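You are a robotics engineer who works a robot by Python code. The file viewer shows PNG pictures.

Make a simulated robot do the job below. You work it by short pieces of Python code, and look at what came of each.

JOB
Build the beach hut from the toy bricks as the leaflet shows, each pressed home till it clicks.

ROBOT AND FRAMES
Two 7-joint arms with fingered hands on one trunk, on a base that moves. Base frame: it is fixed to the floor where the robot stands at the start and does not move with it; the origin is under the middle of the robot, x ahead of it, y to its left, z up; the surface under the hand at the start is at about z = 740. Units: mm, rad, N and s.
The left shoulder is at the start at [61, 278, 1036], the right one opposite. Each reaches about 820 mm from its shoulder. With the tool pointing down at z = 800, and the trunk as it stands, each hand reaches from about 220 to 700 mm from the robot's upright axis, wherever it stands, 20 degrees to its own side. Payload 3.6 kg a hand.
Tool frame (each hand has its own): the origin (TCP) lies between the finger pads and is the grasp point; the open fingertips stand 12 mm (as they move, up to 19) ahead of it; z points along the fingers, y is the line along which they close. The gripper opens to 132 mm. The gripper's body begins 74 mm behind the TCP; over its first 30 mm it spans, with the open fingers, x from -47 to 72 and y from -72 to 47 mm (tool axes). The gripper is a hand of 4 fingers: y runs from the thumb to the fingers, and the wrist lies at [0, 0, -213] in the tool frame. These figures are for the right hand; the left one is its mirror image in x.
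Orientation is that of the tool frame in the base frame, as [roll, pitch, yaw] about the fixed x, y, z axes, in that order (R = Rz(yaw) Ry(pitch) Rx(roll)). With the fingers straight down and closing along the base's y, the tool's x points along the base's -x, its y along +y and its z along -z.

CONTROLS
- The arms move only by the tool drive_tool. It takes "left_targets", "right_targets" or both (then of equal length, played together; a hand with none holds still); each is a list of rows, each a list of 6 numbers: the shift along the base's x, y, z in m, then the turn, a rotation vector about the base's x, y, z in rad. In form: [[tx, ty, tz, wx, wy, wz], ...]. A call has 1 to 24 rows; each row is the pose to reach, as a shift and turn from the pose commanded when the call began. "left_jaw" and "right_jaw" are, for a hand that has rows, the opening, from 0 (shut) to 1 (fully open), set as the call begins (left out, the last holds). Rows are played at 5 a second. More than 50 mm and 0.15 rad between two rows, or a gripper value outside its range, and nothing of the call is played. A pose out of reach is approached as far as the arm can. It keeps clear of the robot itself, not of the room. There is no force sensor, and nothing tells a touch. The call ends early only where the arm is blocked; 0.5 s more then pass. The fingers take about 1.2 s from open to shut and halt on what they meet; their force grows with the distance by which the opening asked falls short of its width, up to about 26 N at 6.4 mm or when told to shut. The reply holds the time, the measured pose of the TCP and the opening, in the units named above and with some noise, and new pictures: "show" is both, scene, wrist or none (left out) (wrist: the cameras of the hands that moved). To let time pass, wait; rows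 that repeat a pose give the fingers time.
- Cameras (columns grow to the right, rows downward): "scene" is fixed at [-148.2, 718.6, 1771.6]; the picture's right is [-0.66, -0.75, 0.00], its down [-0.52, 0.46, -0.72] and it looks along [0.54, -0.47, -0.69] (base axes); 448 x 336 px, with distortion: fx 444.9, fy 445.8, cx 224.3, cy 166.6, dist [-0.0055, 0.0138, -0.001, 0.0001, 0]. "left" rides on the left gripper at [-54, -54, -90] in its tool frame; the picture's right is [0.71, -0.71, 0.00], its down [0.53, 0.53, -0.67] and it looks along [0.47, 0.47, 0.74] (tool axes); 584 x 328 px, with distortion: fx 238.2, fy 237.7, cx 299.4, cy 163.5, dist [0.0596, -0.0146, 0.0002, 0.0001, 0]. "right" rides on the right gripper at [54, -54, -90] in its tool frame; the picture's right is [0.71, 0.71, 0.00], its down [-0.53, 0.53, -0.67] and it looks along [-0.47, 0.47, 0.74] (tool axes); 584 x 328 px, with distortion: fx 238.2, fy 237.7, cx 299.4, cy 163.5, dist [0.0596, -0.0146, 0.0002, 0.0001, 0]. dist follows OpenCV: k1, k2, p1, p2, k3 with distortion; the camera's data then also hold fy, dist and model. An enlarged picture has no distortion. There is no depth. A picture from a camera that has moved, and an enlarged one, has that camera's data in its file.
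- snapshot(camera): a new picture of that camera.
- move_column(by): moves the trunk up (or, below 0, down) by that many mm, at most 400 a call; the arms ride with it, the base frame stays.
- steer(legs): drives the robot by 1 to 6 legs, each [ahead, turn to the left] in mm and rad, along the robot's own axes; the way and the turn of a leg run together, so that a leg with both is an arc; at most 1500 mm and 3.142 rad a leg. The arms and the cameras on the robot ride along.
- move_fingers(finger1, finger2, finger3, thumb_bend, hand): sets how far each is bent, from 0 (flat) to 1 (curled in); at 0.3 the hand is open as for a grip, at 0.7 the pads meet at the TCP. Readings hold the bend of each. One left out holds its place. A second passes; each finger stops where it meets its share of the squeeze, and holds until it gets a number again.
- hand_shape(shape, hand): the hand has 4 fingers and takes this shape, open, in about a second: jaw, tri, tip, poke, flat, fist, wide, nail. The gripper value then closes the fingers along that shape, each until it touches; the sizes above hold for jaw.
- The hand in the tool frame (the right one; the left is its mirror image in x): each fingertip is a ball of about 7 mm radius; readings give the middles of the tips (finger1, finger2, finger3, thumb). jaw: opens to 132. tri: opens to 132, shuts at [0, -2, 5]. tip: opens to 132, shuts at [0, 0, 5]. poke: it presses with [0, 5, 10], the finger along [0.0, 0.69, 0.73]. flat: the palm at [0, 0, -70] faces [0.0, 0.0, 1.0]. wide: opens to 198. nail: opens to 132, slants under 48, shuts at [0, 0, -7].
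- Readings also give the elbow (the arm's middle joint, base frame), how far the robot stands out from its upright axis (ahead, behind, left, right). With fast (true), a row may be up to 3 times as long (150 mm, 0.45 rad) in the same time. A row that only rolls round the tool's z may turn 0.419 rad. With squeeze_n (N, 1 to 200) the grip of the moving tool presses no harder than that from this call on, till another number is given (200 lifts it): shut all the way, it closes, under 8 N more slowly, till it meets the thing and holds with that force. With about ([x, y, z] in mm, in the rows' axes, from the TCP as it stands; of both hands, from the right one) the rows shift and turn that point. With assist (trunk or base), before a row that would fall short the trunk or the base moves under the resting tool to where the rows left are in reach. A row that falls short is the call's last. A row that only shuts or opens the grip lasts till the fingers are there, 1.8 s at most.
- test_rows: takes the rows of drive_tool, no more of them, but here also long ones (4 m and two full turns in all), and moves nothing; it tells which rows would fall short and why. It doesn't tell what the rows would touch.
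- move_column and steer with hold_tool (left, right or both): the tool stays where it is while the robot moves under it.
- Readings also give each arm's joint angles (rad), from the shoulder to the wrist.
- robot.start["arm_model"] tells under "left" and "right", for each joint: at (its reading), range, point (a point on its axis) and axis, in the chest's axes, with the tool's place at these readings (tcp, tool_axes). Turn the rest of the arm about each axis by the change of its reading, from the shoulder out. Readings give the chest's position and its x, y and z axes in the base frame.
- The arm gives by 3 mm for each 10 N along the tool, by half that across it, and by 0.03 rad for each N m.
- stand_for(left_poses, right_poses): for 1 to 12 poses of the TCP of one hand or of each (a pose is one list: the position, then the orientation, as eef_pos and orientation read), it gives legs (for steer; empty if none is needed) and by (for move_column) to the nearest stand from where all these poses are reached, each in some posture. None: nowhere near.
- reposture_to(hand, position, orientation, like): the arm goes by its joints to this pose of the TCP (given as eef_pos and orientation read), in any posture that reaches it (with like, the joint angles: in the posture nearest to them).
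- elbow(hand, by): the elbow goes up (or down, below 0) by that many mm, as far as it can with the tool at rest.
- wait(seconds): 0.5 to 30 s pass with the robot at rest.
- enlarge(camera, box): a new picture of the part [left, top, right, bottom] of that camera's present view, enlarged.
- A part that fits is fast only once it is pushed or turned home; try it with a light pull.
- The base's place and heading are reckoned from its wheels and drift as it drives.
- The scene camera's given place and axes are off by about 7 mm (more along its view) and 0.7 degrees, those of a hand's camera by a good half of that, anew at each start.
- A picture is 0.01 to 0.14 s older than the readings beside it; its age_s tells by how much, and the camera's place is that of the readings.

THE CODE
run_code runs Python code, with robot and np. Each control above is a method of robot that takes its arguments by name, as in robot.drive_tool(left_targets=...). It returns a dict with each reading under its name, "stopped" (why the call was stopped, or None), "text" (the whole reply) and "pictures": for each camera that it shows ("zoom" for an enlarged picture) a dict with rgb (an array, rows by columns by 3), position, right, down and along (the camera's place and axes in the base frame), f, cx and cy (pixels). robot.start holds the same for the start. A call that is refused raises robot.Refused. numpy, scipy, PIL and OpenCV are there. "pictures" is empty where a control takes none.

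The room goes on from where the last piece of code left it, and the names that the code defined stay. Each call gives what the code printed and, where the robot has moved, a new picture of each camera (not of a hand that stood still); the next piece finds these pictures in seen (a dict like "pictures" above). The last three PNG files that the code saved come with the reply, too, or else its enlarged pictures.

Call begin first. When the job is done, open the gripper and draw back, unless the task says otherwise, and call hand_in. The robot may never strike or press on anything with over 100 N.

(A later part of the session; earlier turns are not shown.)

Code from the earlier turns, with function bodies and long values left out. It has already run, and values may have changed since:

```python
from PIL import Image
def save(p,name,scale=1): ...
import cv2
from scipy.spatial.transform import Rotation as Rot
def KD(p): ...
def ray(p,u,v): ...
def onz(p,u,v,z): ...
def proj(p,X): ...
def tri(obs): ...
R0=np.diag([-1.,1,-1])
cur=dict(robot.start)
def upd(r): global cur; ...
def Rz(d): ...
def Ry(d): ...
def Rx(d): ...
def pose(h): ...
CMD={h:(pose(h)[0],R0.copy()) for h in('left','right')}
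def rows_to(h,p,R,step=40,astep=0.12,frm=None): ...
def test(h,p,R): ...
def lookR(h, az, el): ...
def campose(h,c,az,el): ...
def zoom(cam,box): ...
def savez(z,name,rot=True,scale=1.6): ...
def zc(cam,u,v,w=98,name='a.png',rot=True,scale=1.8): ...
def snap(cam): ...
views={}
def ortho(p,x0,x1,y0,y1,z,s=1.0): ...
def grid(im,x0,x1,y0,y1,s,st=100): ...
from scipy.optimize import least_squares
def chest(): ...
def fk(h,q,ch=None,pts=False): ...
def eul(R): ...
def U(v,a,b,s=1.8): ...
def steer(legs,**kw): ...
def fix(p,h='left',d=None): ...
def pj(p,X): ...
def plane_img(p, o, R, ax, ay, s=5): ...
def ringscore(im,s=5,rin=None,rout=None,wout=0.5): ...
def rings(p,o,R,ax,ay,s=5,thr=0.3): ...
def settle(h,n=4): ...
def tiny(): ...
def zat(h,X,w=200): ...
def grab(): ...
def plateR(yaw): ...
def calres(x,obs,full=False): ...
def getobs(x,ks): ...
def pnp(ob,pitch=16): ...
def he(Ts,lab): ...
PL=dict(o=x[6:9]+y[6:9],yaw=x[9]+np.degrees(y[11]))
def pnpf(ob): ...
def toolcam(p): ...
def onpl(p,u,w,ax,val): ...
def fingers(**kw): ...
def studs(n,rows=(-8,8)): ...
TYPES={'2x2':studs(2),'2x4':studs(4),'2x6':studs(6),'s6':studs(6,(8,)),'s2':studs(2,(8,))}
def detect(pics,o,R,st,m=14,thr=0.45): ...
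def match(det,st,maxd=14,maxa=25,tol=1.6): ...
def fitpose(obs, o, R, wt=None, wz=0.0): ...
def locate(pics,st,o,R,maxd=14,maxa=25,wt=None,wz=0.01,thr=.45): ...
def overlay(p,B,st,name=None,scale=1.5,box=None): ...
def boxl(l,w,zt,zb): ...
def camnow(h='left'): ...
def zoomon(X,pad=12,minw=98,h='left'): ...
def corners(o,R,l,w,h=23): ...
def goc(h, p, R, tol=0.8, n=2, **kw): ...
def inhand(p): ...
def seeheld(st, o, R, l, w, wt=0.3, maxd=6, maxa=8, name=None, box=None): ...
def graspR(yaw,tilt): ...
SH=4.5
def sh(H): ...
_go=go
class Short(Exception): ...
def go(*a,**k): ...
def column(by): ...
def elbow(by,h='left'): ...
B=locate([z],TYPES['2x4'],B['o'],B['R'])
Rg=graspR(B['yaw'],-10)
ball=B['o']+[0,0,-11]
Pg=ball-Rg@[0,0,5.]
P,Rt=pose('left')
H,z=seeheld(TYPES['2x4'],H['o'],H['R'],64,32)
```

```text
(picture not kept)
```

```python
PLT=dict(o=PL['o']+plateR(PL['yaw'])@[-8,-8,-SH],R=plateR(PL['yaw']))   # origin: front left corner of the plate's top
BUILT=[]
def wcam(p):
    q=dict(p); c=camnow(); 
    for k in('position','right','down','along'): q[k]=c[k]
    return q
def allstuds():
    S={(i,j):SH for i in range(11) for j in range(8)}
    for b in BUILT:
        for i in range(b['i'],b['i']+b['ni']):
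            for j in range(b['j'],b['j']+b['nj']): S.pop((i,j),None)
        for ij in b['studs']: S[ij]=b['z']+b['h']+SH
    return np.array([[i*16+8,j*16+8,z] for (i,j),z in S.items()])
def hits(c,X,lo,hi):
    d=X-c; d=np.where(np.abs(d)<1e-9,1e-9,d); t0=(lo-c)/d; t1=(hi-c)/d
    a=np.minimum(t0,t1).max(1); b=np.maximum(t0,t1).min(1)
    return (a<b)&(a<0.999)&(b>0)
def visible(cam,S,T,held=None):
    c=T['R'].T@(cam-T['o']); vis=np.ones(len(S),bool)
    for dx,dy in((3,0),(-3,0),(0,3),(0,-3)):
        X=S+[dx,dy,0]
        for b in BUILT:
            vis&=~hits(c,X,np.array([b['i']*16,b['j']*16,b['z']]),np.array([(b['i']+b['ni'])*16,(b['j']+b['nj'])*16,b['z']+b['h']+2]))
        if held is not None:
            o,R,l,w,h=held; Xw=X@T['R'].T+T['o']
            vis&=~hits(R.T@(cam-o),(Xw-o)@R,np.array([-l/2,-w/2,-h]),np.array([l/2,w/2,0]))
    return vis
def fit3(obs,o,R,wt=0.3):
    c=np.concatenate([s for _,s,_ in obs]).mean(0); oc=o+R@c
    def T(d):
        RR=Rot.from_rotvec(d[3:6]).as_matrix()@R; return oc+d[:3]-RR@c,RR
    def f(d):
        oo,RR=T(d); r=[]
        for p,s,uv in obs:
            X=oo+s@RR.T; r.append(((pj(p,X)-uv)*np.linalg.norm(X-p['position'],axis=1)[:,None]/p['f']).ravel())
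        tl=(RR[:,2]-[0,0,1])[:2]
        return np.r_[np.concatenate(r),wt*tl]
    s=least_squares(f,np.zeros(6),loss='soft_l1',f_scale=.08,x_scale=[1,1,1,.01,.01,.01])
    r=np.linalg.norm(s.fun[:-2].reshape(-1,2),axis=1)
    return T(s.x)+(r,)
def seeplate(held=None,pics=None,gate=6,wt=20,show=None):
    global PLT
    T=dict(PLT); S=allstuds(); cam=camnow()
    if pics is None: pics=[wcam(zoom('left',b)) for b in([140,0,420,157],[140,130,420,287])]
    for it in range(3):
        V=S[visible(cam['position'],S,T,held)]; cand=[]
        for p in pics:
            uv=pj(p,V@T['R'].T+T['o']); ins=(uv[:,0]>-20)&(uv[:,0]<604)&(uv[:,1]>-20)&(uv[:,1]<348)
            for zl in np.unique(V[ins][:,2]):
                W=V[ins&(V[:,2]==zl)]
                out,uv2,_=rings(p,T['o']+T['R'][:,2]*zl,T['R'],(W[:,0].min()-15,W[:,0].max()+15),(W[:,1].min()-15,W[:,1].max()+15),thr=.48)
                if len(out)==0: continue
                D=out[None,:,:2]-W[:,None,:2]; d=np.linalg.norm(D,axis=2); k=d.argmin(1)
                for a in range(len(W)):
                    if d[a,k[a]]<gate: cand.append((p,W[a],uv2[k[a]],D[a,k[a]]))
        if len(cand)<4: print('plate: few studs',len(cand)); return None
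        off=np.array([c[3] for c in cand]); med=np.median(off,0); keep=np.linalg.norm(off-med,axis=1)<(2.5 if it==0 else 1.0)
        cand=[c for c,k in zip(cand,keep) if k]
        obs=[(p,np.array([c[1] for c in cand if c[0] is p]),np.array([c[2] for c in cand if c[0] is p])) for p in pics if any(c[0] is p for c in cand)]
        o,R,r=fit3(obs,T['o'],T['R'],wt); moved=np.linalg.norm((o+R@[64,64,30])-(T['o']+T['R']@[64,64,30]))
        T=dict(o=o,R=R,n=len(r),rms=float(np.sqrt(np.mean(r**2))),obs=obs,r=r); gate=2.0
        if it>0 and moved<0.15 or (it==0 and moved<0.5): break
    PLT=T
    return T
class Job: pass
def mkjob(typ,i,j,z,ayaw,h=19.2):
    # ayaw: direction of the brick's a axis in the plate frame (0: +i, 90: +j)
    J=Job(); J.typ=typ; J.st=TYPES.get(typ); n=int(typ[-1]); J.l=16*n; J.w=32; J.h=h; J.top=h+(SH if J.st is not None else 0)
    ni,nj=(n,2) if ayaw%180==0 else (2,n)
    J.Rl=Rz(ayaw); J.ol=np.array([(i+ni/2)*16,(j+nj/2)*16,z+J.top])
    sp=[] if J.st is None else [tuple(int(v) for v in np.round((J.ol[:2]+J.Rl[:2,:2]@s-8)/16)) for s in J.st]
    J.rec=dict(i=i,j=j,ni=ni,nj=nj,z=z,h=h,studs=sp,typ=typ); return J
def heldnow(J,name=None):
    H,z=seeheld(J.st,J.H['o'],J.H['R'],J.l,J.w,name=name,box=boxl(J.l-.2,31.8,-SH,-J.top))
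    if H is None or H['n']<min(4,len(J.st)): raise Exception('held brick not seen')
    J.H=H; return H
def look(J,verbose=True,name=None):
    H=heldnow(J,name); P,Rt=pose('left'); ob=P+Rt@H['o']; Rb=Rt@H['R']
    T=seeplate(held=(ob,Rb,J.l,J.w,J.top))
    if T is None: raise Exception('plate not seen')
    # error at the middle of the brick's underside, in the plate frame
    J.e=T['R'].T@(ob-Rb[:,2]*J.top-T['o'])-(J.ol-[0,0,J.top]); J.er=np.degrees(Rot.from_matrix(T['R'].T@Rb@J.Rl.T).as_rotvec())
    J.ob,J.Rb=ob,Rb
    if verbose: print('e',J.e,'er',J.er,'| hand',H['o'],H['n'],'%.2f'%H['rms'],'| plate',T['o'],T['n'],'%.2f'%T['rms'],'| give',P-CMD['left'][0])
def aim(J,dz,rot=True,off=(0,0),gain=1.0,**kw):
    P,Rt=pose('left'); ob=P+Rt@J.H['o']; Rb=Rt@J.H['R']; ub=ob-Rb[:,2]*J.top
    ud=PLT['o']+PLT['R']@(J.ol+[off[0],off[1],dz-J.top]); Rd=PLT['R']@J.Rl
    dR=Rd@Rb.T if rot else np.eye(3)
    go('left',CMD['left'][0]+gain*(ud-ub)+(dR-np.eye(3))@(P-ub),dR@CMD['left'][1],verbose=False,**{'hold':2,**kw})
J=mkjob('2x4',1,2,0,90); J.H=H
go('left',CMD['left'][0]+[0,0,80],step=20)
aim(J,70); print(pose('left')[0],cur['left_joint angles']); look(J)
aim(J,12,step=20); look(J,name='a.png')
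```

```text
left at [364.  117.  838.5] err [ 1.43 -1.09  0.43] rot [-0.04  0.01  0.17] w 85.7 t 152.1
[691.3 276.9 828. ] [1.726, 0.829, -2.073, 1.335, -1.232, 0.845, -0.794]
e [-1.21 -1.27 70.19] er [-0.19  0.14  0.13] | hand [-2.59  0.93 -8.94] 8 0.02 | plate [627.95 304.43 743.03] 29 0.03 | give [-0.55  0.26 -0.02]
e [ 0.24  0.42 10.95] er [ 0.07 -0.46  0.23] | hand [-2.52  1.01 -8.83] 8 0.03 | plate [628.79 304.38 743.47] 18 0.05 | give [ 0.9  -0.04 -0.94]
at 156 s; pictures: scene, left, a.png
```

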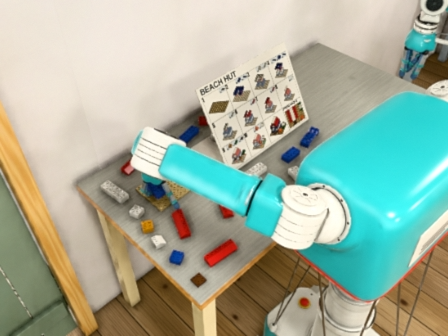

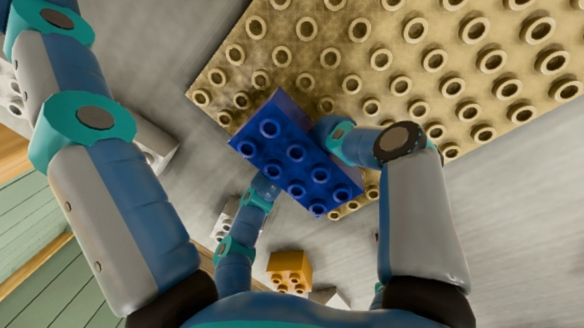

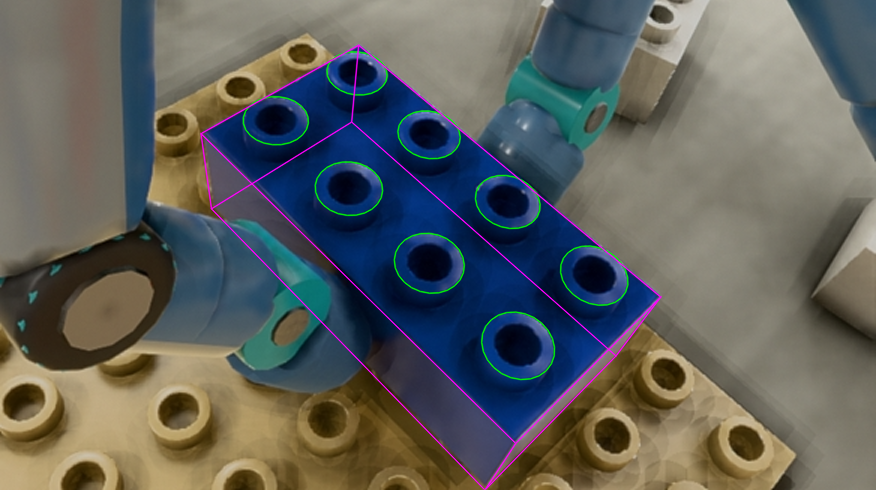

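```python
aim(J,6.5); look(J)
aim(J,6); look(J)
def down(d,hold=2): go('left',CMD['left'][0]+[0,0,-d],verbose=False,hold=hold,step=1.5)
for i in range(4):
    down(2); look(J)
heldnow(J,'a.png'); print(cur['left_fingertips'])
```

```text
e [0.3  0.72 6.98] er [-0.36 -0.19 -0.24] | hand [-2.54  0.97 -8.85] 8 0.02 | plate [628.04 303.85 744.72] 20 0.13 | give [ 0.91 -0.75  0.82]
e [ 0.09 -0.1   6.16] er [-0.1   0.19  0.28] | hand [-2.53  1.   -8.85] 8 0.02 | plate [627.83 305.13 743.74] 20 0.11 | give [0.63 0.25 0.  ]
e [0.28 0.66 4.92] er [-0.14  0.22  0.22] | hand [-2.52  1.   -8.81] 8 0.02 | plate [629.23 303.79 743.25] 20 0.15 | give [ 2.83 -1.15  0.3 ]
e [ 0.05 -0.09  3.75] er [-0.24  0.12  0.2 ] | hand [-2.54  1.07 -8.82] 8 0.02 | plate [627.47 303.53 745.07] 20 0.14 | give [ 0.33 -1.35  2.9 ]
e [ 0.1  -0.06  3.61] er [-0.38  0.03  0.24] | hand [-2.54  1.13 -9.13] 8 0.02 | plate [627.74 303.5  745.11] 20 0.15 | give [ 0.73 -1.45  4.5 ]
e [ 0.07 -0.04  3.43] er [-0.39  0.02  0.2 ] | hand [-2.5   1.3  -9.42] 8 0.02 | plate [627.8  304.19 743.78] 20 0.16 | give [ 0.93 -0.85  4.7 ]
[[-98.3, -0.6, -11.2], [0.4, 20.0, 3.6], [103.3, 0.1, -15.5], [-0.2, -17.7, 4.3]]
at 161 s; pictures: scene, left, a.png
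```

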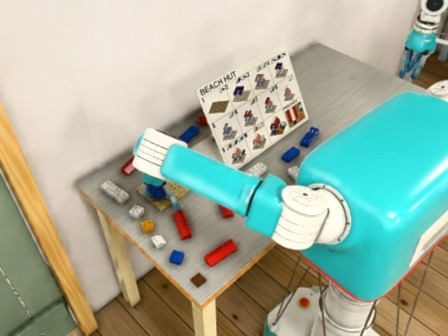

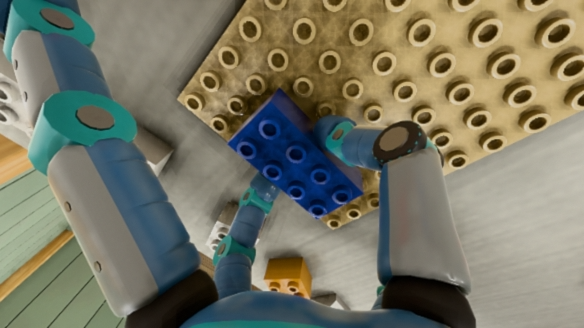

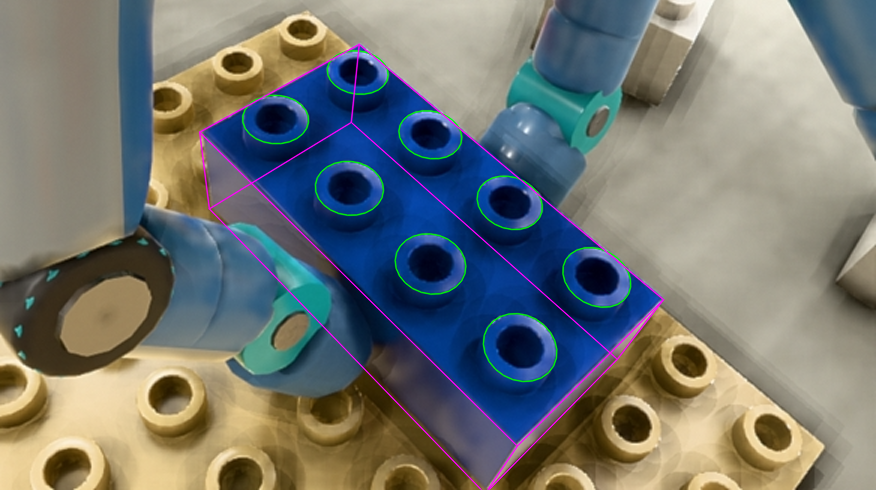

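```python
down(-3.5); look(J)
go('left',jaw=0.38,hold=1,verbose=False); go('left',CMD['left'][0]+[0,0,40],step=10,hold=1)
def check(J,name=None,pr=True):
    T=seeplate(held=(PLT['o']+PLT['R']@J.ol,PLT['R']@J.Rl,J.l,J.w,J.top))
    o=PLT['o']+PLT['R']@(J.ol+[0,0,1]); R=PLT['R']@J.Rl
    z=wcam(zoomon(corners(o,R,J.l,J.w,10),pad=8)); Bk=locate([z],J.st,o,R,5,5,wt=0.3)
    if Bk is None: print('not seen'); savez(z,'a.png'); return None
    e=PLT['R'].T@(Bk['o']-PLT['o'])-J.ol; er=np.degrees(Rot.from_matrix(PLT['R'].T@Bk['R']@J.Rl.T).as_rotvec())
    if pr: print('placed e',e,'er',er,'n',Bk['n'],'%.2f'%Bk['rms'],'plate',PLT['o'],PLT['n'],'%.2f'%PLT['rms'])
    if name: overlay(z,dict(o=PLT['o']+PLT['R']@J.ol,R=R),J.st,name,box=boxl(J.l-.2,31.8,-SH,-J.top))
    return e,er
check(J,'a.png')
```

```text
e [0.18 0.03 3.55] er [-0.27 -0.06  0.09] | hand [-2.75  1.11 -9.14] 8 0.02 | plate [627.71 304.06 743.81] 20 0.14 | give [ 0.63 -0.75  1.6 ]
left at [693.3 275.  801.4] err [ 1.13 -0.75  1.5 ] rot [-0.09 -0.23  0.47] w 49.9 t 165.2
placed e [0.07 0.07 3.32] er [-0.34  0.11  0.11] n 8 0.01 plate [627.88 304.05 744.72] 22 0.06
at 165 s; pictures: scene, left, a.png
```

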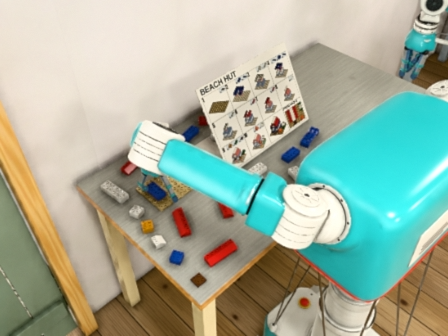

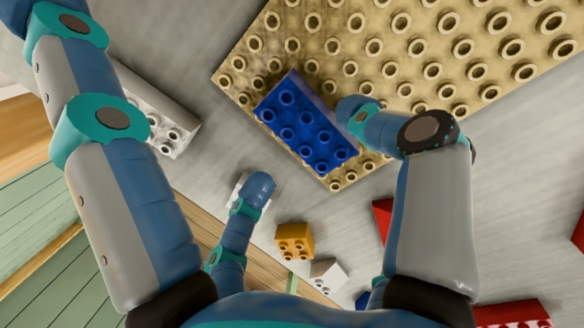

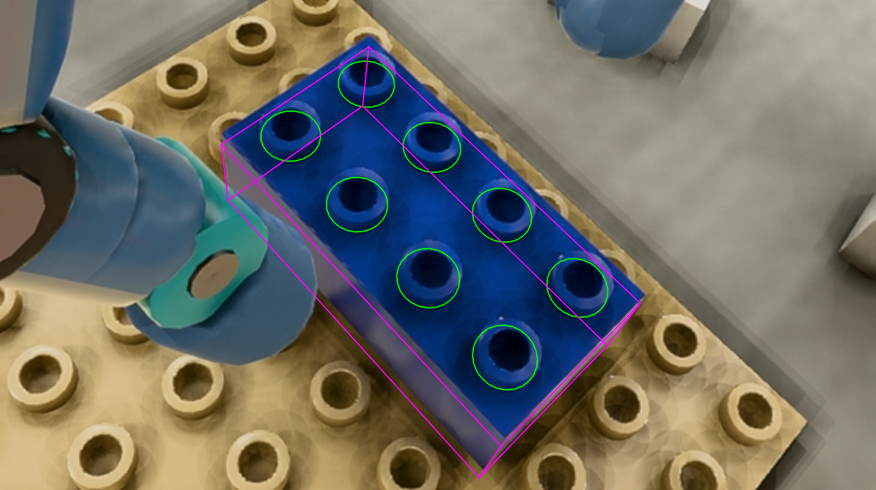

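```python
def shape(s): upd(robot.hand_shape(shape=s,hand='left'))
ctr=PLT['o']+PLT['R']@J.ol; pyaw=np.degrees(np.arctan2(PLT['R'][1,1],PLT['R'][0,1])); print(ctr,pyaw)
go('left',ctr+[0,0,60],graspR(pyaw,0),verbose=False); shape('jaw'); go('left',jaw=0,hold=3); print(cur['left_fingertips'])
goc('left',ctr+[0,0,20],graspR(pyaw,0),tol=0.6)
zoff=pose('left')[0][2]-CMD['left'][0][2]
for i in range(9):
    down(2.5); P=pose('left')[0]; print('cmd %.1f meas %.1f give %.1f'%(CMD['left'][0][2]+zoff-ctr[2],P[2]-ctr[2],P[2]-CMD['left'][0][2]-zoff),P[:2]-ctr[:2],np.array(cur['left_fingertips'])[:,2])
savez(zoom('left',[190,70,420,200]),'a.png',scale=1.3)
```

```text
[693.91 276.49 768.43] 3.9189655705150823
left at [695.3 273.6 828.1] err [ 1.39 -2.89 -0.33] rot [-0.15  0.05  0.01] w 0.0 t 172.5
[[-4.2, -0.6, 6.0], [0.7, 5.8, 6.0], [3.7, 0.3, 5.6], [0.2, -6.6, 5.0]]
cmd 17.2 meas 19.2 give 2.0 [0.89 0.61] [6.  6.  5.6 5. ]
cmd 14.7 meas 18.1 give 3.4 [0.49 1.21] [6.  6.  5.6 5. ]
cmd 12.2 meas 17.7 give 5.5 [0.49 1.51] [6.  6.  5.6 5. ]
cmd 9.7 meas 15.5 give 5.8 [2.19 2.31] [6.  6.  5.6 5. ]
cmd 7.2 meas 15.3 give 8.1 [2.29 2.01] [6.  6.  5.6 5. ]
cmd 4.7 meas 15.2 give 10.5 [2.29 1.91] [6.  6.  5.6 5. ]
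cmd 2.2 meas 15.3 give 13.1 [1.69 0.61] [6.  5.4 5.6 5. ]
cmd -0.3 meas 14.2 give 14.5 [1.79 1.01] [6.  5.  5.6 5. ]
cmd -2.8 meas 13.7 give 16.5 [0.29 1.21] [4.8 5.  5.7 5. ]
at 183 s; pictures: scene, right, left, a.png
```

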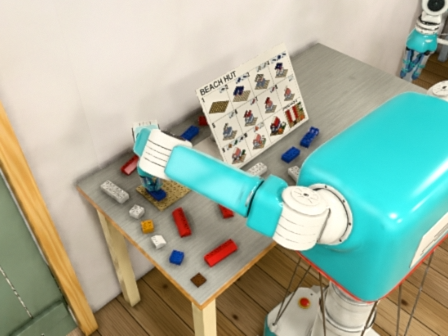

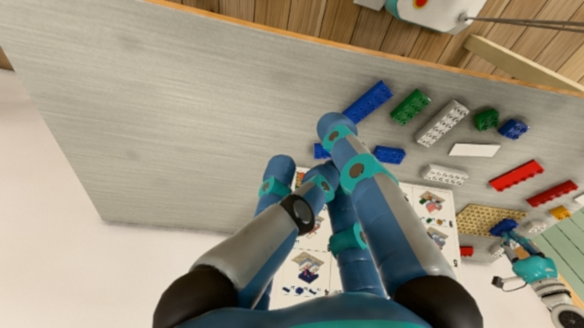

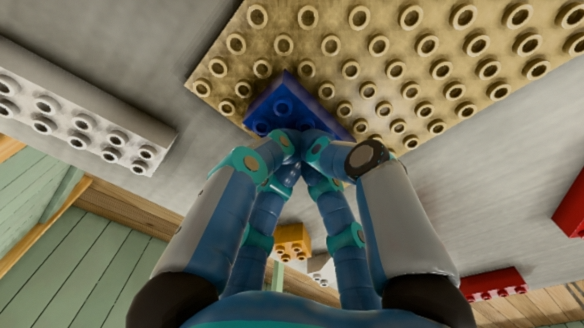

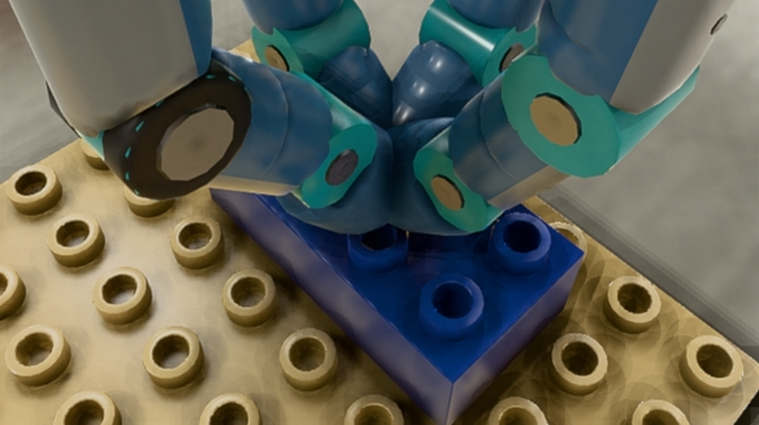

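```python
go('left',ctr+[0,0,45],step=10,verbose=False); shape('tip'); go('left',jaw=0.5,hold=2)
check(J,'a.png')
```

```text
left at [695.8 277.6 814. ] err [1.89 1.11 0.57] rot [-0.26 -0.02  0.24] w 66.0 t 187.8
placed e [-0.02  0.05  0.02] er [ 0.1   0.02 -0.07] n 8 0.01 plate [629.05 304.86 744.17] 23 0.05
at 188 s; pictures: scene, right, left, a.png
```

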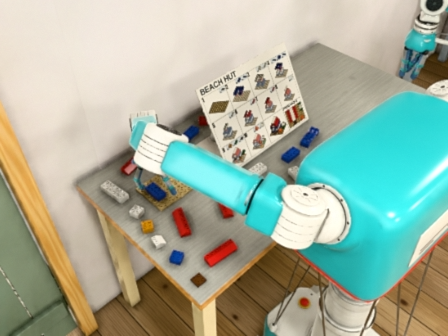

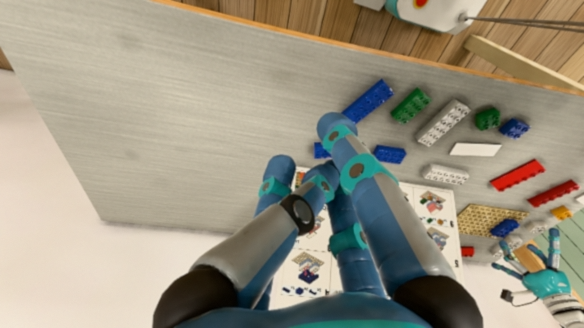

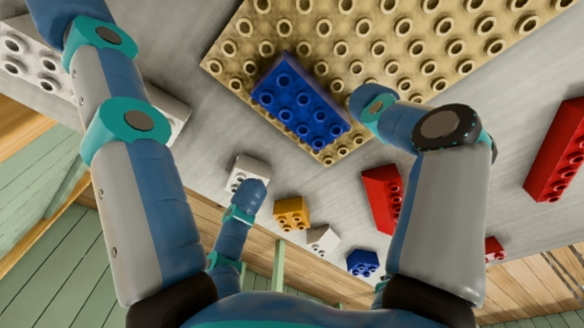

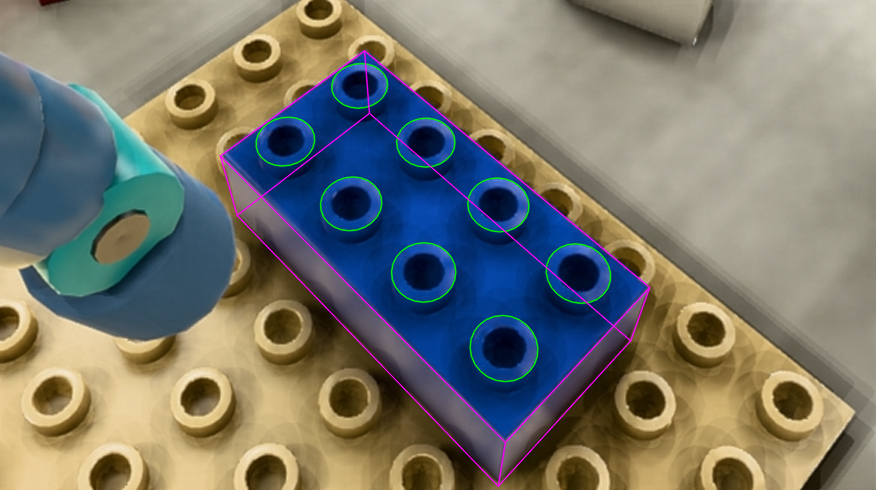

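```python
BUILT.append(J.rec)
sc=snap('scene')
bl=onz(fix(views['l1'],'left'),*U(views['l1'],0,0,2)[1:],740)
BL=onz(*U(views['r2'],494,259,2),740); BR=onz(*U(views['r1'],663,225,2),740); BR2=onz(*U(views['r2'],1048,316,2),740); print(BL,BR,BR2)
print('scene bottom',onz(sc,229,175,740),onz(sc,309,121,740))
e=(BR-BL)/np.linalg.norm(BR-BL)
for n,uv,b in(('TL',(195.5,91),onz(sc,229,175,740)),('TR',(284,42.5),onz(sc,309,121,740))):
    o,d=ray(sc,*uv); X=o+d*((b-o)@e)/(d@e); print(n,X,X-b)
print('wall',onz(sc,78,185,740),onz(sc,150,141,740),onz(sc,195,113,740))
print('foot',onz(sc,192,148,740))
tiny()
```

```text
[610.02  49.41 740.  ] [ 636.8  -375.18  740.  ] [ 633.75 -368.18  740.  ]
scene bottom [621.99  26.21 740.  ] [ 639.  -389.5  740. ]
TL [768.67  35.46 997.15] [146.68   9.25 257.15]
TR [ 791.69 -379.87 1002.6 ] [152.69   9.63 262.6 ]
wall [906.73 422.07 740.  ] [935.17 124.8  740.  ] [958.75 -98.21 740.  ]
foot [807.21  35.22 740.  ]
at 188 s; pictures: a.png
```

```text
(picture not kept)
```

```python
go('left',[640,300,880],verbose=False); go('left',[470,340,900],R0)
steer([[-22,0],[0,-0.52]])
print(pose('left')[0],cur['left_joint angles'],cur['left_elbow'],cur['chest position'],cur['stands out'])
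```

```text
left at [470.7 340.4 898.8] err [ 0.7  0.4 -1.2] rot [-0.15 -0.17  0.49] w 66.6 t 190.4
base [85.1, 21.2, -0.508] []
[575.4 134.1 901.2] [1.983, 1.463, -2.162, 2.208, -1.419, 1.033, -0.618] [516.1, 380.4, 1256.9] [98.5, 10.5, 1113.1] [466.0, 261.0, 604.0, 623.0]
at 193 s; pictures: scene, right, left
```

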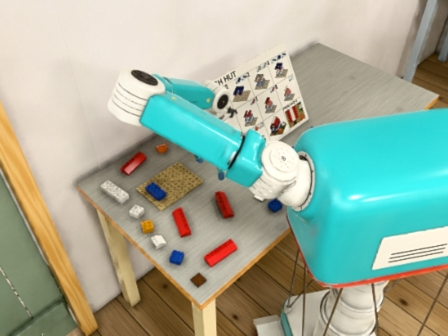

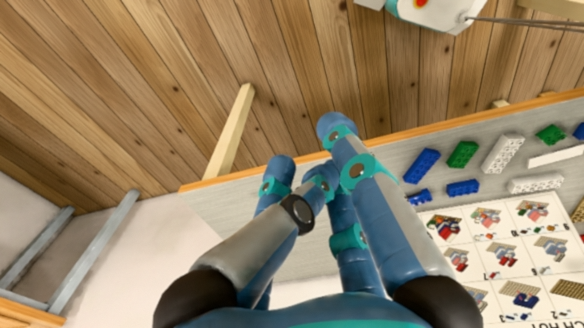

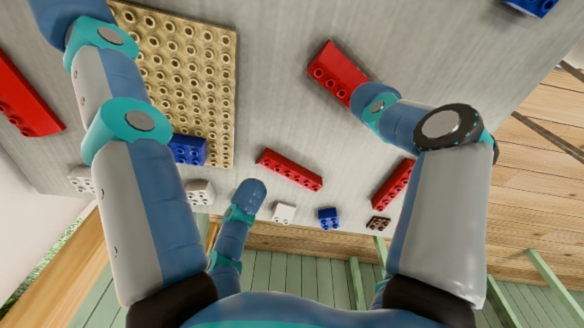

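```python
LB=np.array([610,49,740.]); Le=np.array([26,-420,0.]); Le/=np.linalg.norm(Le); Lu=np.array([150,9.3,260.]); Lh=np.linalg.norm(Lu); Lu/=Lh; Ln=np.cross(Le,Lu)
def dleaf(X):
    d=X-LB; a=np.clip(d@Le,0,422); b=np.clip(d@Lu,0,Lh); return np.linalg.norm(d-a*Le-b*Lu)
def handpts(w=60):
    h=w/2+7; k=max(50,h*0.6+36)
    L=[('tip',(0,s*h,5),9) for s in(1,-1)]+[('kn',(0,s*k,-35),13) for s in(1,-1)]+[('idle',(s*100,0,-13),9) for s in(1,-1)]+[('idle2',(s*77,0,4),9) for s in(1,-1)]+[('idlek',(s*78,0,-45),13) for s in(1,-1)]
    return L+[('body',(0,0,-100),55),('cam',(-54,-54,-97),28),('arm',(0,0,-160),45),('wrist',(0,0,-213),52)]
def clear(P,R,w=60):
    return min((round(float(dleaf(P+R@np.array(p,float))-r),1),n) for n,p,r in handpts(w))
def hover(c,yaw,tilt=0,h=60,jaw=0.45,via=890):
    Rg=graspR(yaw,tilt); P=np.array([c[0],c[1],756.+h]); print('clear',clear(P-[0,0,h],Rg))
    if CMD['left'][0][2]<via-5: go('left',[*CMD['left'][0][:2],via],verbose=False)
    p0,Rr=CMD['left']; w=Rot.from_matrix(Rg@Rr.T).as_rotvec(); Pv=np.array([P[0],P[1],max(via,P[2])])
    m=min(clear(p0+(Pv-p0)*t,Rot.from_rotvec(w*t).as_matrix()@Rr) for t in np.linspace(0,1,15)); assert m[0]>12,m
    go('left',Pv,Rg,jaw=jaw,verbose=False); go('left',P,Rg,hold=2,verbose=False); print('q',cur['left_joint angles'],'elbow',cur['left_elbow'])
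def findb(typ,c,yaw,name='a.png',maxd=16,zt=762.):
    st=TYPES[typ]; l=16*int(typ[-1]); o=np.array([c[0],c[1],zt])
    z=wcam(zoomon(corners(o,Rz(yaw),l+24,56),pad=4)); B=locate([z],st,o,Rz(yaw),maxd=maxd)
    if B is None: savez(z,'a.png'); raise Exception('not found')
    print(typ,B['o'],'yaw %.1f'%B['yaw'],'n',B['n'],'%.2f'%B['rms'])
    if name: overlay(z,B,st,name,scale=1.1,box=boxl(l,32,-SH,-SH-19.2))
    return B
go('left',[500,60,890],verbose=False)
hover((540,-170),-88)
B=findb('2x4',(540,-170),-88)
```

```text
clear (34.4, 'kn')
q [1.712, 0.45, -1.831, 1.414, -1.328, 1.066, -1.384] elbow [547.0, 87.2, 1160.4]
2x4 [ 537.51 -171.62  761.63] yaw -84.9 n 8 0.02
at 197 s; pictures: scene, left, a.png
```

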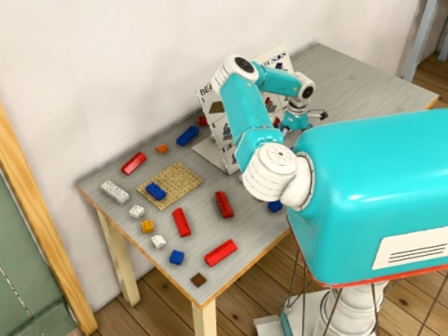

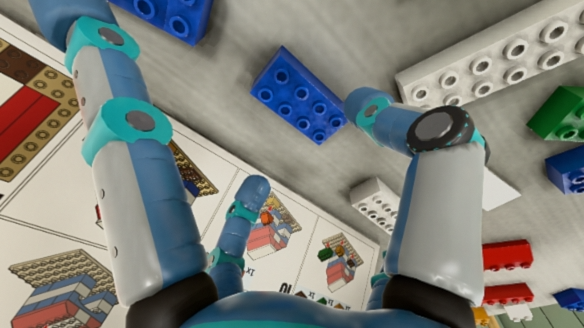

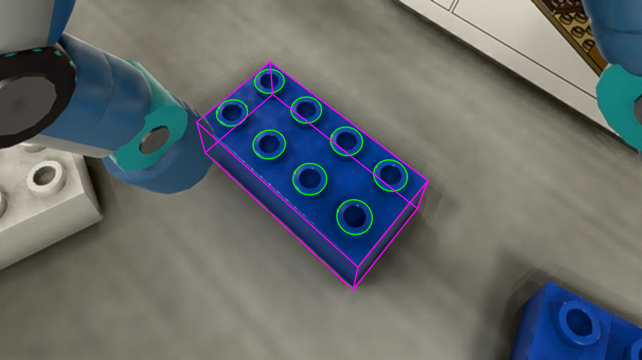

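```python
def descend(J,B,tilt=0,depth=10.5,flip=0,along=0):
    # flip: tool yaw relative to the brick's a axis (0, 180: pinch across the width; 90, -90: by the ends)
    Rg=graspR(B['yaw']+flip,tilt); ball=B['o']+[0,0,-depth]+B['R'][:,0]*along; Pg=ball-Rg@[0,0,5.]
    goc('left',Pg+[0,0,22],Rg,tol=1.5,n=1); go('left',CMD['left'][0]+[0,0,-22],step=10,hold=2,verbose=False)
    want=Rg.T@(B['o']-Pg)+[0,0.8,0]
    for i in range(3):
        P,Rt=pose('left')
        if i==0: J.H=dict(o=Rt.T@(B['o']-P),R=Rt.T@B['R'])
        H=heldnow(J); d=H['o']-want
        if np.abs(d).max()<0.9 or i==2: break
        assert np.abs(d).max()<8,d
        go('left',CMD['left'][0]+Rt@d,hold=2,verbose=False); J.H=dict(o=want,R=H['R'])
    sh(H)
def tips(): print('w',cur['left_width'],cur['left_bend'],cur['left_fingertips'])
J=mkjob('2x4',5,2,0,90)
descend(J,B,tilt=-6)
go('left',jaw=0.0,hold=6,squeeze_n=6,verbose=False); tips(); sh(heldnow(J))
go('left',CMD['left'][0]+[0,0,4],step=10,hold=4,verbose=False); tips(); sh(heldnow(J)); tiny()
```

```text
o [-1.13  0.25 -4.97] rot [0.1  5.91 0.11] rms 0.026 n 8
w 28.9 [0.2, 0.62, 0.22, 0.61] [[-83.1, -0.3, 1.4], [0.7, 20.6, 5.2], [79.3, 0.1, 2.5], [-0.6, -19.9, 4.5]]
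o [-1.16 -0.12 -5.66] rot [-0.55  5.88  0.02] rms 0.032 n 8
w 28.9 [0.24, 0.62, 0.22, 0.61] [[-78.8, -0.1, 3.1], [0.7, 20.6, 5.2], [80.5, 0.2, 1.2], [-0.6, -19.9, 4.5]]
o [-1.13 -0.03 -5.58] rot [-0.55  5.89  0.06] rms 0.026 n 8
at 206 s; pictures: scene, left, a.png
```

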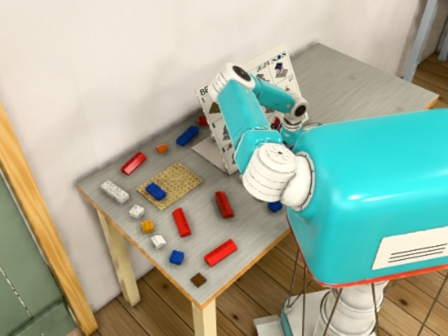

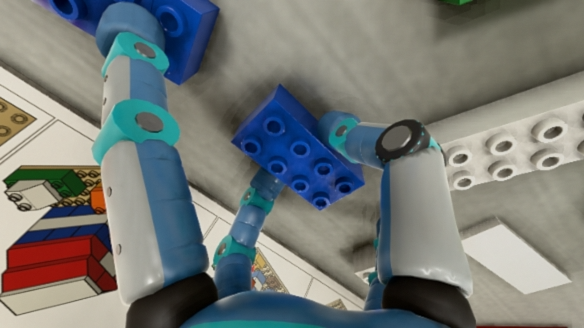

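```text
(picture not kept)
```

```python
def raise_idle(): upd(robot.move_fingers(hand='left',finger1=0,finger3=0))
def carry(J,via=885,dz=70,wp=[]):
    go('left',[*CMD['left'][0][:2],via],step=25,verbose=False)
    for w in wp: go('left',*w,verbose=False)
    P,Rt=pose('left'); Rb=Rt@J.H['R']; Rd=PLT['R']@J.Rl; Rg=Rd@Rb.T@CMD['left'][1]
    tgt=PLT['o']+PLT['R']@(J.ol+[0,0,dz])-Rg@J.H['o']
    p0,Rr=CMD['left']; w=Rot.from_matrix(Rg@Rr.T).as_rotvec(); Pv=np.array([tgt[0],tgt[1],max(via,tgt[2])])
    m=min(clear(p0+(Pv-p0)*t,Rot.from_rotvec(w*t).as_matrix()@Rr) for t in np.linspace(0,1,15)); assert m[0]>12,m
    go('left',Pv,Rg,verbose=False); go('left',tgt,Rg,hold=2,verbose=False); print('q',cur['left_joint angles'])
def showplate(name='a.png',scale=1.5):
    v=wcam(snap('left')); im=cv2.resize(v['rgb'].astype('u1'),None,fx=scale,fy=scale,interpolation=cv2.INTER_CUBIC)
    def dr(L,c):
        L=np.array(L,float); L=np.concatenate([np.linspace(a,b,12) for a,b in zip(L[:-1],L[1:])])
        cv2.polylines(im,[np.round(((pj(v,PLT['o']+L@PLT['R'].T)+.5)*scale-.5)*16).astype('i4')],False,c,1,cv2.LINE_AA,4)
    dr([(0,0,0),(176,0,0),(176,128,0),(0,128,0),(0,0,0)],(255,0,255))
    for b in BUILT[-4:]:
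        x0,y0,x1,y1,zz=b['i']*16,b['j']*16,(b['i']+b['ni'])*16,(b['j']+b['nj'])*16,b['z']+b['h']
        dr([(x0,y0,zz),(x1,y0,zz),(x1,y1,zz),(x0,y1,zz),(x0,y0,zz)],(0,255,0))
    Image.fromarray(im[::-1,::-1]).save(name)
raise_idle(); tips()
carry(J,wp=[([500,-100,885],),([520,170,885],)]); look(J); showplate()
```

```text
w 75.9 [0.14, 0.62, 0.14, 0.61] [[-88.1, -0.3, -3.3], [0.2, 20.5, 5.0], [89.0, -0.1, -3.3], [-0.6, -19.9, 4.5]]
q [1.726, 1.477, -2.183, 1.812, -1.464, 0.853, -0.436]
e [-0.09 -0.28 62.7 ] er [ 0.02 -0.7  -0.16] | hand [-0.75  0.59 -2.24] 8 0.03 | plate [627.3  304.33 744.69] 39 0.06 | give [-1.48 -0.15 -3.21]
at 215 s; pictures: scene, left, a.png
```

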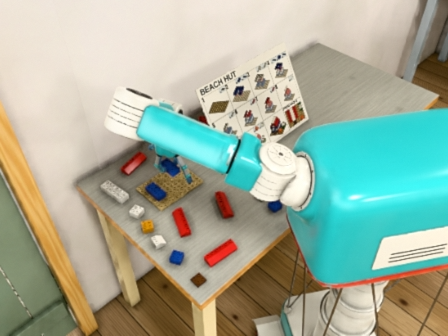

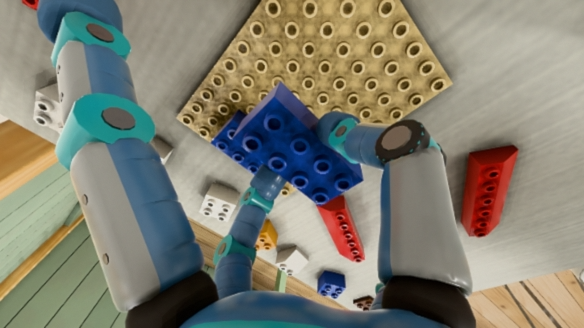

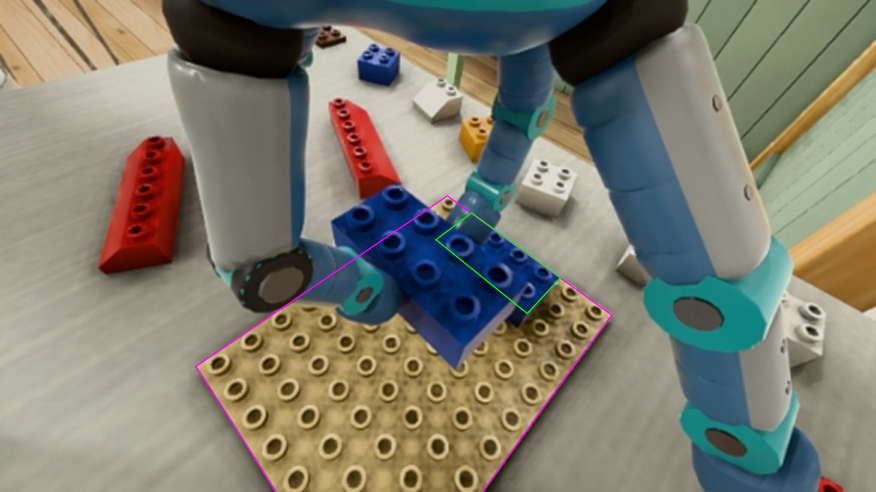

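```python
def seat(J,pre=(14,7),off=(0,0)):
    for dz in pre: aim(J,dz,step=15,off=off); look(J,verbose=False)
    for i in range(5):
        if np.abs(J.e[:2]-off).max()<0.4 and np.abs(J.er).max()<0.6 and J.e[2]<7.5: break
        aim(J,6.3,off=off,gain=0.9,rot=np.abs(J.er).max()>0.4); look(J,verbose=False)
    print('above',J.e,J.er,'hand',J.H['o'])
    c0=CMD['left'][0][2]-J.e[2]
    for i in range(6):
        z0=J.e[2]; lat=-(PLT['R']@np.r_[J.e[:2],0])*0.7 if J.e[2]>4.6 else np.zeros(3)
        go('left',CMD['left'][0]+lat+[0,0,-2.0],verbose=False,hold=2,step=1.5); look(J,verbose=False)
        over=J.e[2]-(CMD['left'][0][2]-c0); print('  e',J.e,'er',J.er,'over %.1f'%over,'hand z %.1f'%J.H['o'][2])
        if over>2.2: break
    return J.e[2]<4.15 and np.abs(J.e[:2]).max()<0.45, over
def release(J,over,jaw=0.38,up=35):
    down(-max(0,over-1.0),hold=1)
    go('left',jaw=jaw,hold=1,verbose=False); go('left',CMD['left'][0]+[0,0,up],step=10,hold=2,verbose=False)
ok,over=seat(J); print(ok)
if ok: release(J,over); check(J,'a.png')
```

```text
above [ 0.28 -0.17  6.98] [-0.07 -0.01  0.34] hand [-0.75  0.59 -2.22]
  e [-0.26  0.66  4.87] er [-0.1   0.04  0.3 ] over -0.1 hand z -2.2
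  e [ 0.09 -0.03  3.71] er [0.03 0.03 0.15] over 0.7 hand z -2.5
  e [0.09 0.04 3.54] er [ 0.01 -0.02  0.1 ] over 2.6 hand z -3.5
True
placed e [ 0.   -0.06  3.33] er [0.03 0.14 0.08] n 8 0.01 plate [626.62 305.79 744.24] 45 0.07
at 224 s; pictures: scene, left, a.png
```

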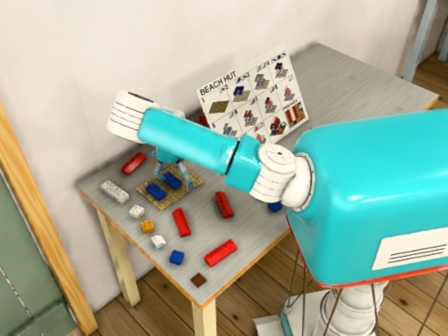

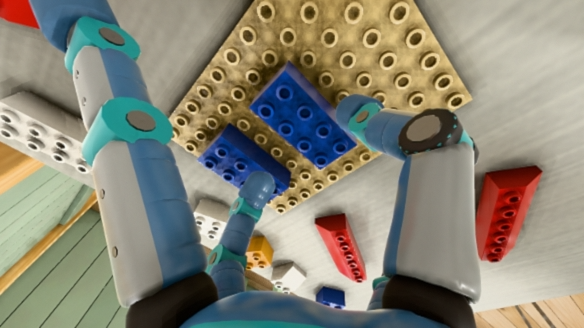

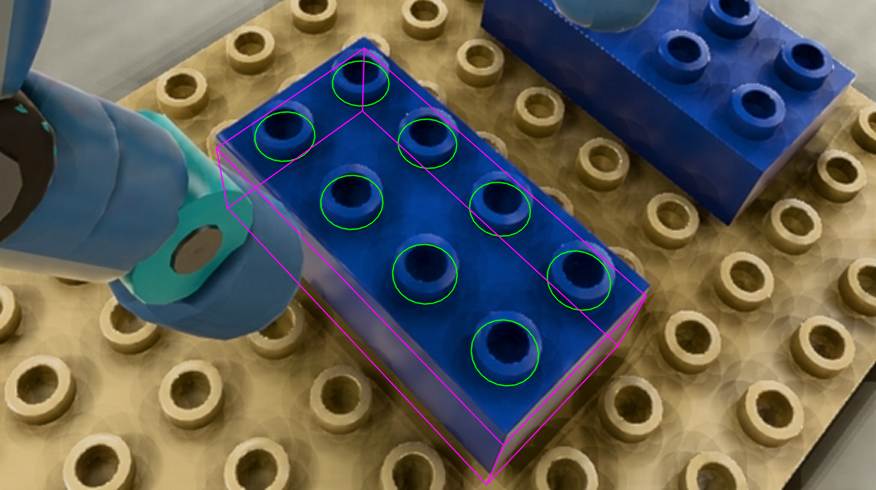

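```python
def pyawf(): return np.degrees(np.arctan2(PLT['R'][1,1],PLT['R'][0,1]))
def press(J,pts=((0,0),),give=14,Rp=None,tipz=15.3,log=False,up=45):
    # pts: places on the brick (a,b); the four shut fingertips press there
    if Rp is None:
        Rc=CMD['left'][1]; yc=np.degrees(np.arctan2(-Rc[1,0],-Rc[0,0])); py=pyawf(); Rp=graspR(py+90*np.round((yc-py)/90),0)
    def at(ab): return PLT['o']+PLT['R']@(J.ol+J.Rl@[ab[0],ab[1],0])
    ax=-Rp[:,2]
    go('left',at(pts[0])+[0,0,45]+ax*5,Rp,verbose=False,step=20)
    if cur['left_shape']!='jaw': shape('jaw')
    go('left',jaw=0,hold=1,squeeze_n=200,verbose=False)
    for ab in pts:
        c=at(ab)+ax*tipz
        goc('left',c+[0,0,9],Rp,tol=1.0,n=1,step=15); zoff=pose('left')[0][2]-CMD['left'][0][2]
        if log:
            L=[]
            while CMD['left'][0][2]+zoff>c[2]-give+0.1:
                down(min(2.5,CMD['left'][0][2]+zoff-(c[2]-give)),hold=1); P=pose('left')[0]; L.append((round(P[2]-c[2],1),round(P[2]-CMD['left'][0][2]-zoff,1)))
            print([tuple(map(float,l)) for l in L])
        else: go('left',[*CMD['left'][0][:2],c[2]-give-zoff],step=1.5,hold=3,verbose=False)
        P=pose('left')[0]; print('pressed',ab,'at',P-c,'give %.1f'%(P[2]-CMD['left'][0][2]-zoff))
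        go('left',[*CMD['left'][0][:2],c[2]+10],step=6,verbose=False)
    go('left',[*CMD['left'][0][:2],at((0,0))[2]+up],step=15,verbose=False); shape('tip'); go('left',jaw=0.5,hold=2,verbose=False)
press(J,log=True); r=check(J); tiny()
```

```text
[(6.1, 0.6), (3.0, 0.0), (4.1, 3.6), (1.4, 3.4), (2.1, 6.6), (1.8, 8.8), (1.2, 10.7), (0.4, 12.4), (0.2, 14.2)]
pressed (0, 0) at [-0.42 -2.59  0.22] give 14.2
placed e [2.09 0.29 1.87] er [-0.44  5.2  -0.04] n 8 0.01 plate [627.88 306.58 744.79] 47 0.07
at 245 s; pictures: scene, left, a.png
```

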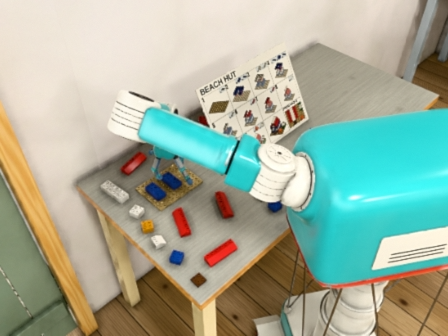

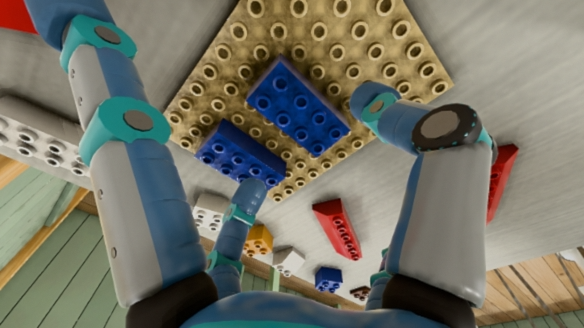

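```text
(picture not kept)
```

```python
press(J,pts=[(0,6)],log=True); r=check(J,'a.png')
```

```text
[(7.0, -0.7), (3.4, -1.8), (1.5, -1.2), (1.3, 1.1), (1.0, 3.3), (0.7, 5.5), (-1.4, 5.9), (0.5, 10.3), (0.4, 12.7), (0.3, 14.3)]
pressed (0, 6) at [ 3.   -1.24  0.33] give 14.3
placed e [0.01 0.02 0.15] er [ 0.22 -0.11 -0.05] n 8 0.02 plate [624.25 307.16 744.81] 49 0.07
at 267 s; pictures: scene, left, a.png
```

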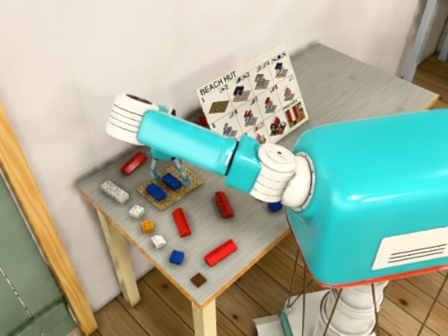

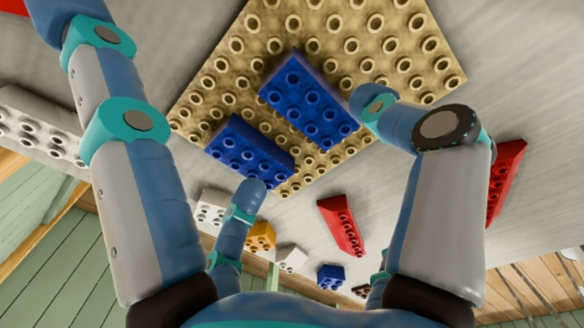

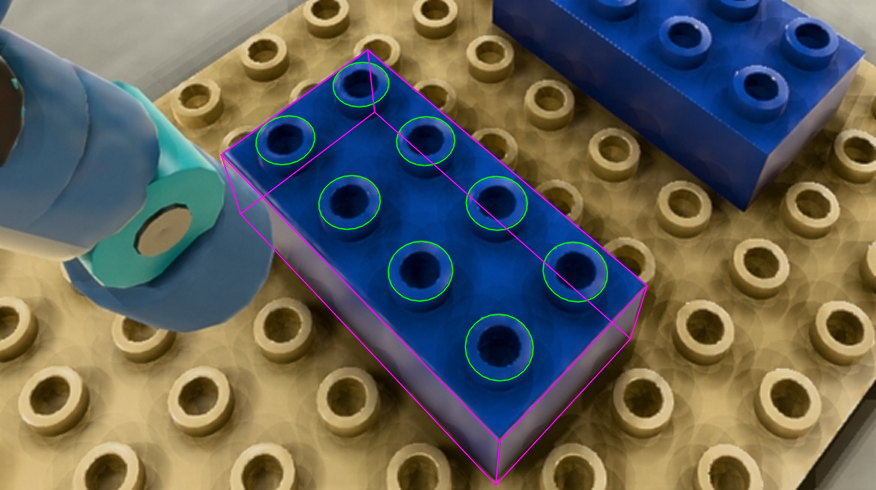

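```python
BUILT.append(J.rec)
go('left',[*CMD['left'][0][:2],885],verbose=False); go('left',[520,170,885],verbose=False)
hover((445,-275),-30)
B=findb('2x6',(445,-275),-30)
```

```text
clear (96.4, 'idle')
q [1.728, 0.072, -1.719, 1.077, -1.3, 1.185, -0.307] elbow [474.6, -3.7, 1131.0]
2x6 [ 437.49 -274.06  760.71] yaw -27.9 n 12 0.04
at 274 s; pictures: scene, left, a.png
```

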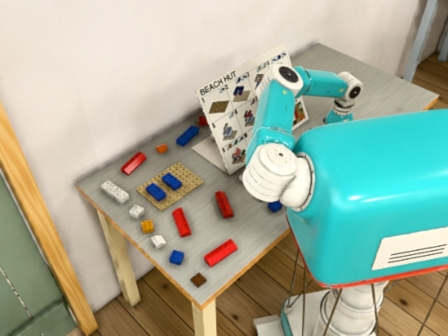

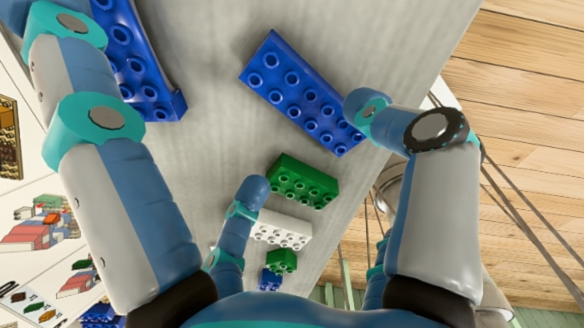

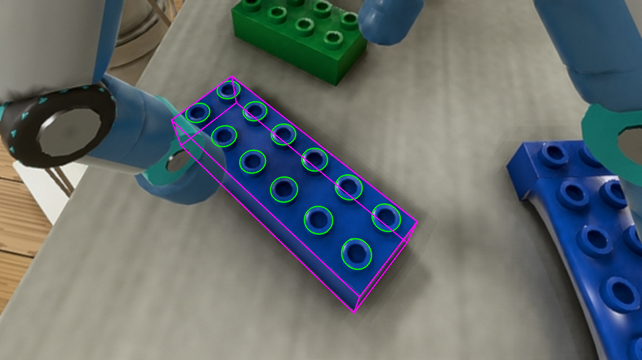

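```python
def grip(J,sq=22):
    go('left',jaw=0.0,squeeze_n=sq,verbose=False); tips(); raise_idle(); 
    go('left',CMD['left'][0]+[0,0,4],step=10,hold=2,verbose=False); tips(); sh(heldnow(J))
def seat(J,off=(0,0),pre=(28,),fin=0.25):
    off=np.array(off,float); side=np.abs(off).max()>0
    for dz in pre: aim(J,dz,step=15,off=off); look(J,verbose=False)
    if side:
        for i in range(3):
            if np.abs(J.e[:2]-off).max()<0.6 and np.abs(J.er).max()<0.6: break
            aim(J,pre[-1],off=off,gain=.9); look(J,verbose=False)
        print('high',J.e,J.er)
    aim(J,14,step=4,off=off,rot=False); look(J,verbose=False)
    off=np.sign(off)*fin
    aim(J,7,step=4,off=off); look(J,verbose=False)
    for i in range(5):
        if np.abs(J.e[:2]-off).max()<0.4 and np.abs(J.er).max()<0.6 and J.e[2]<7.5: break
        aim(J,6.3,off=off,gain=0.9,rot=np.abs(J.er).max()>0.4); look(J,verbose=False)
    print('above',J.e,J.er,'hand',J.H['o'])
    if J.e[2]>8 or np.abs(J.e[:2]).max()>1.2: return False,0
    c0=CMD['left'][0][2]-J.e[2]
    for i in range(6):
        lat=-(PLT['R']@np.r_[J.e[:2],0])*0.6 if J.e[2]>4.6 else np.zeros(3)
        go('left',CMD['left'][0]+lat+[0,0,-2.0],verbose=False,hold=2,step=1.5); look(J,verbose=False)
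        over=J.e[2]-(CMD['left'][0][2]-c0)
        if over>2.6: break
    print('seated e',J.e,'er',J.er,'over %.1f'%over,'hand z %.1f'%J.H['o'][2])
    return J.e[2]<4.15 and np.abs(J.e[:2]).max()<0.45, over
J=mkjob('2x6',1,6,0,0)
descend(J,B,tilt=0); grip(J)
carry(J,wp=[([490,-100,885],),([520,170,885],)]); look(J)
ok,over=seat(J,off=(0,1.5)); print(ok); heldnow(J,'a.png')
```

```text
o [ 0.12  1.22 -5.31] rot [ 0.07 -0.35 -0.15] rms 0.051 n 12
w 27.0 [0.1, 0.62, 0.09, 0.62] [[-91.7, 0.4, -6.4], [-0.6, 19.8, 4.4], [93.1, 0.4, -6.2], [0.8, -17.6, 4.8]]
w 86.3 [0.0, 0.62, 0.0, 0.62] [[-97.3, 0.2, -11.0], [-0.6, 19.8, 4.4], [98.5, -0.2, -11.4], [0.8, -17.6, 4.8]]
o [ 0.24  1.29 -6.6 ] rot [ 0.12 -0.31 -0.1 ] rms 0.037 n 12
q [1.552, 1.464, -2.002, 1.529, -1.255, 0.995, -2.339]
e [-3.24 -2.92 67.2 ] er [0.3  0.6  0.36] | hand [-0.11  1.46 -6.49] 12 0.05 | plate [623.99 305.9  744.27] 22 0.08 | give [-3.47  2.5  -3.13]
high [ 0.42  1.71 28.92] [ 0.09  0.06 -0.16]
above [0.29 0.03 6.22] [ 0.07 -0.06  0.26] hand [-0.14  1.39 -6.58]
seated e [-0.06  0.08  3.53] er [-0.15  0.31  0.  ] over 3.3 hand z -7.1
True
at 297 s; pictures: scene, left, a.png
```

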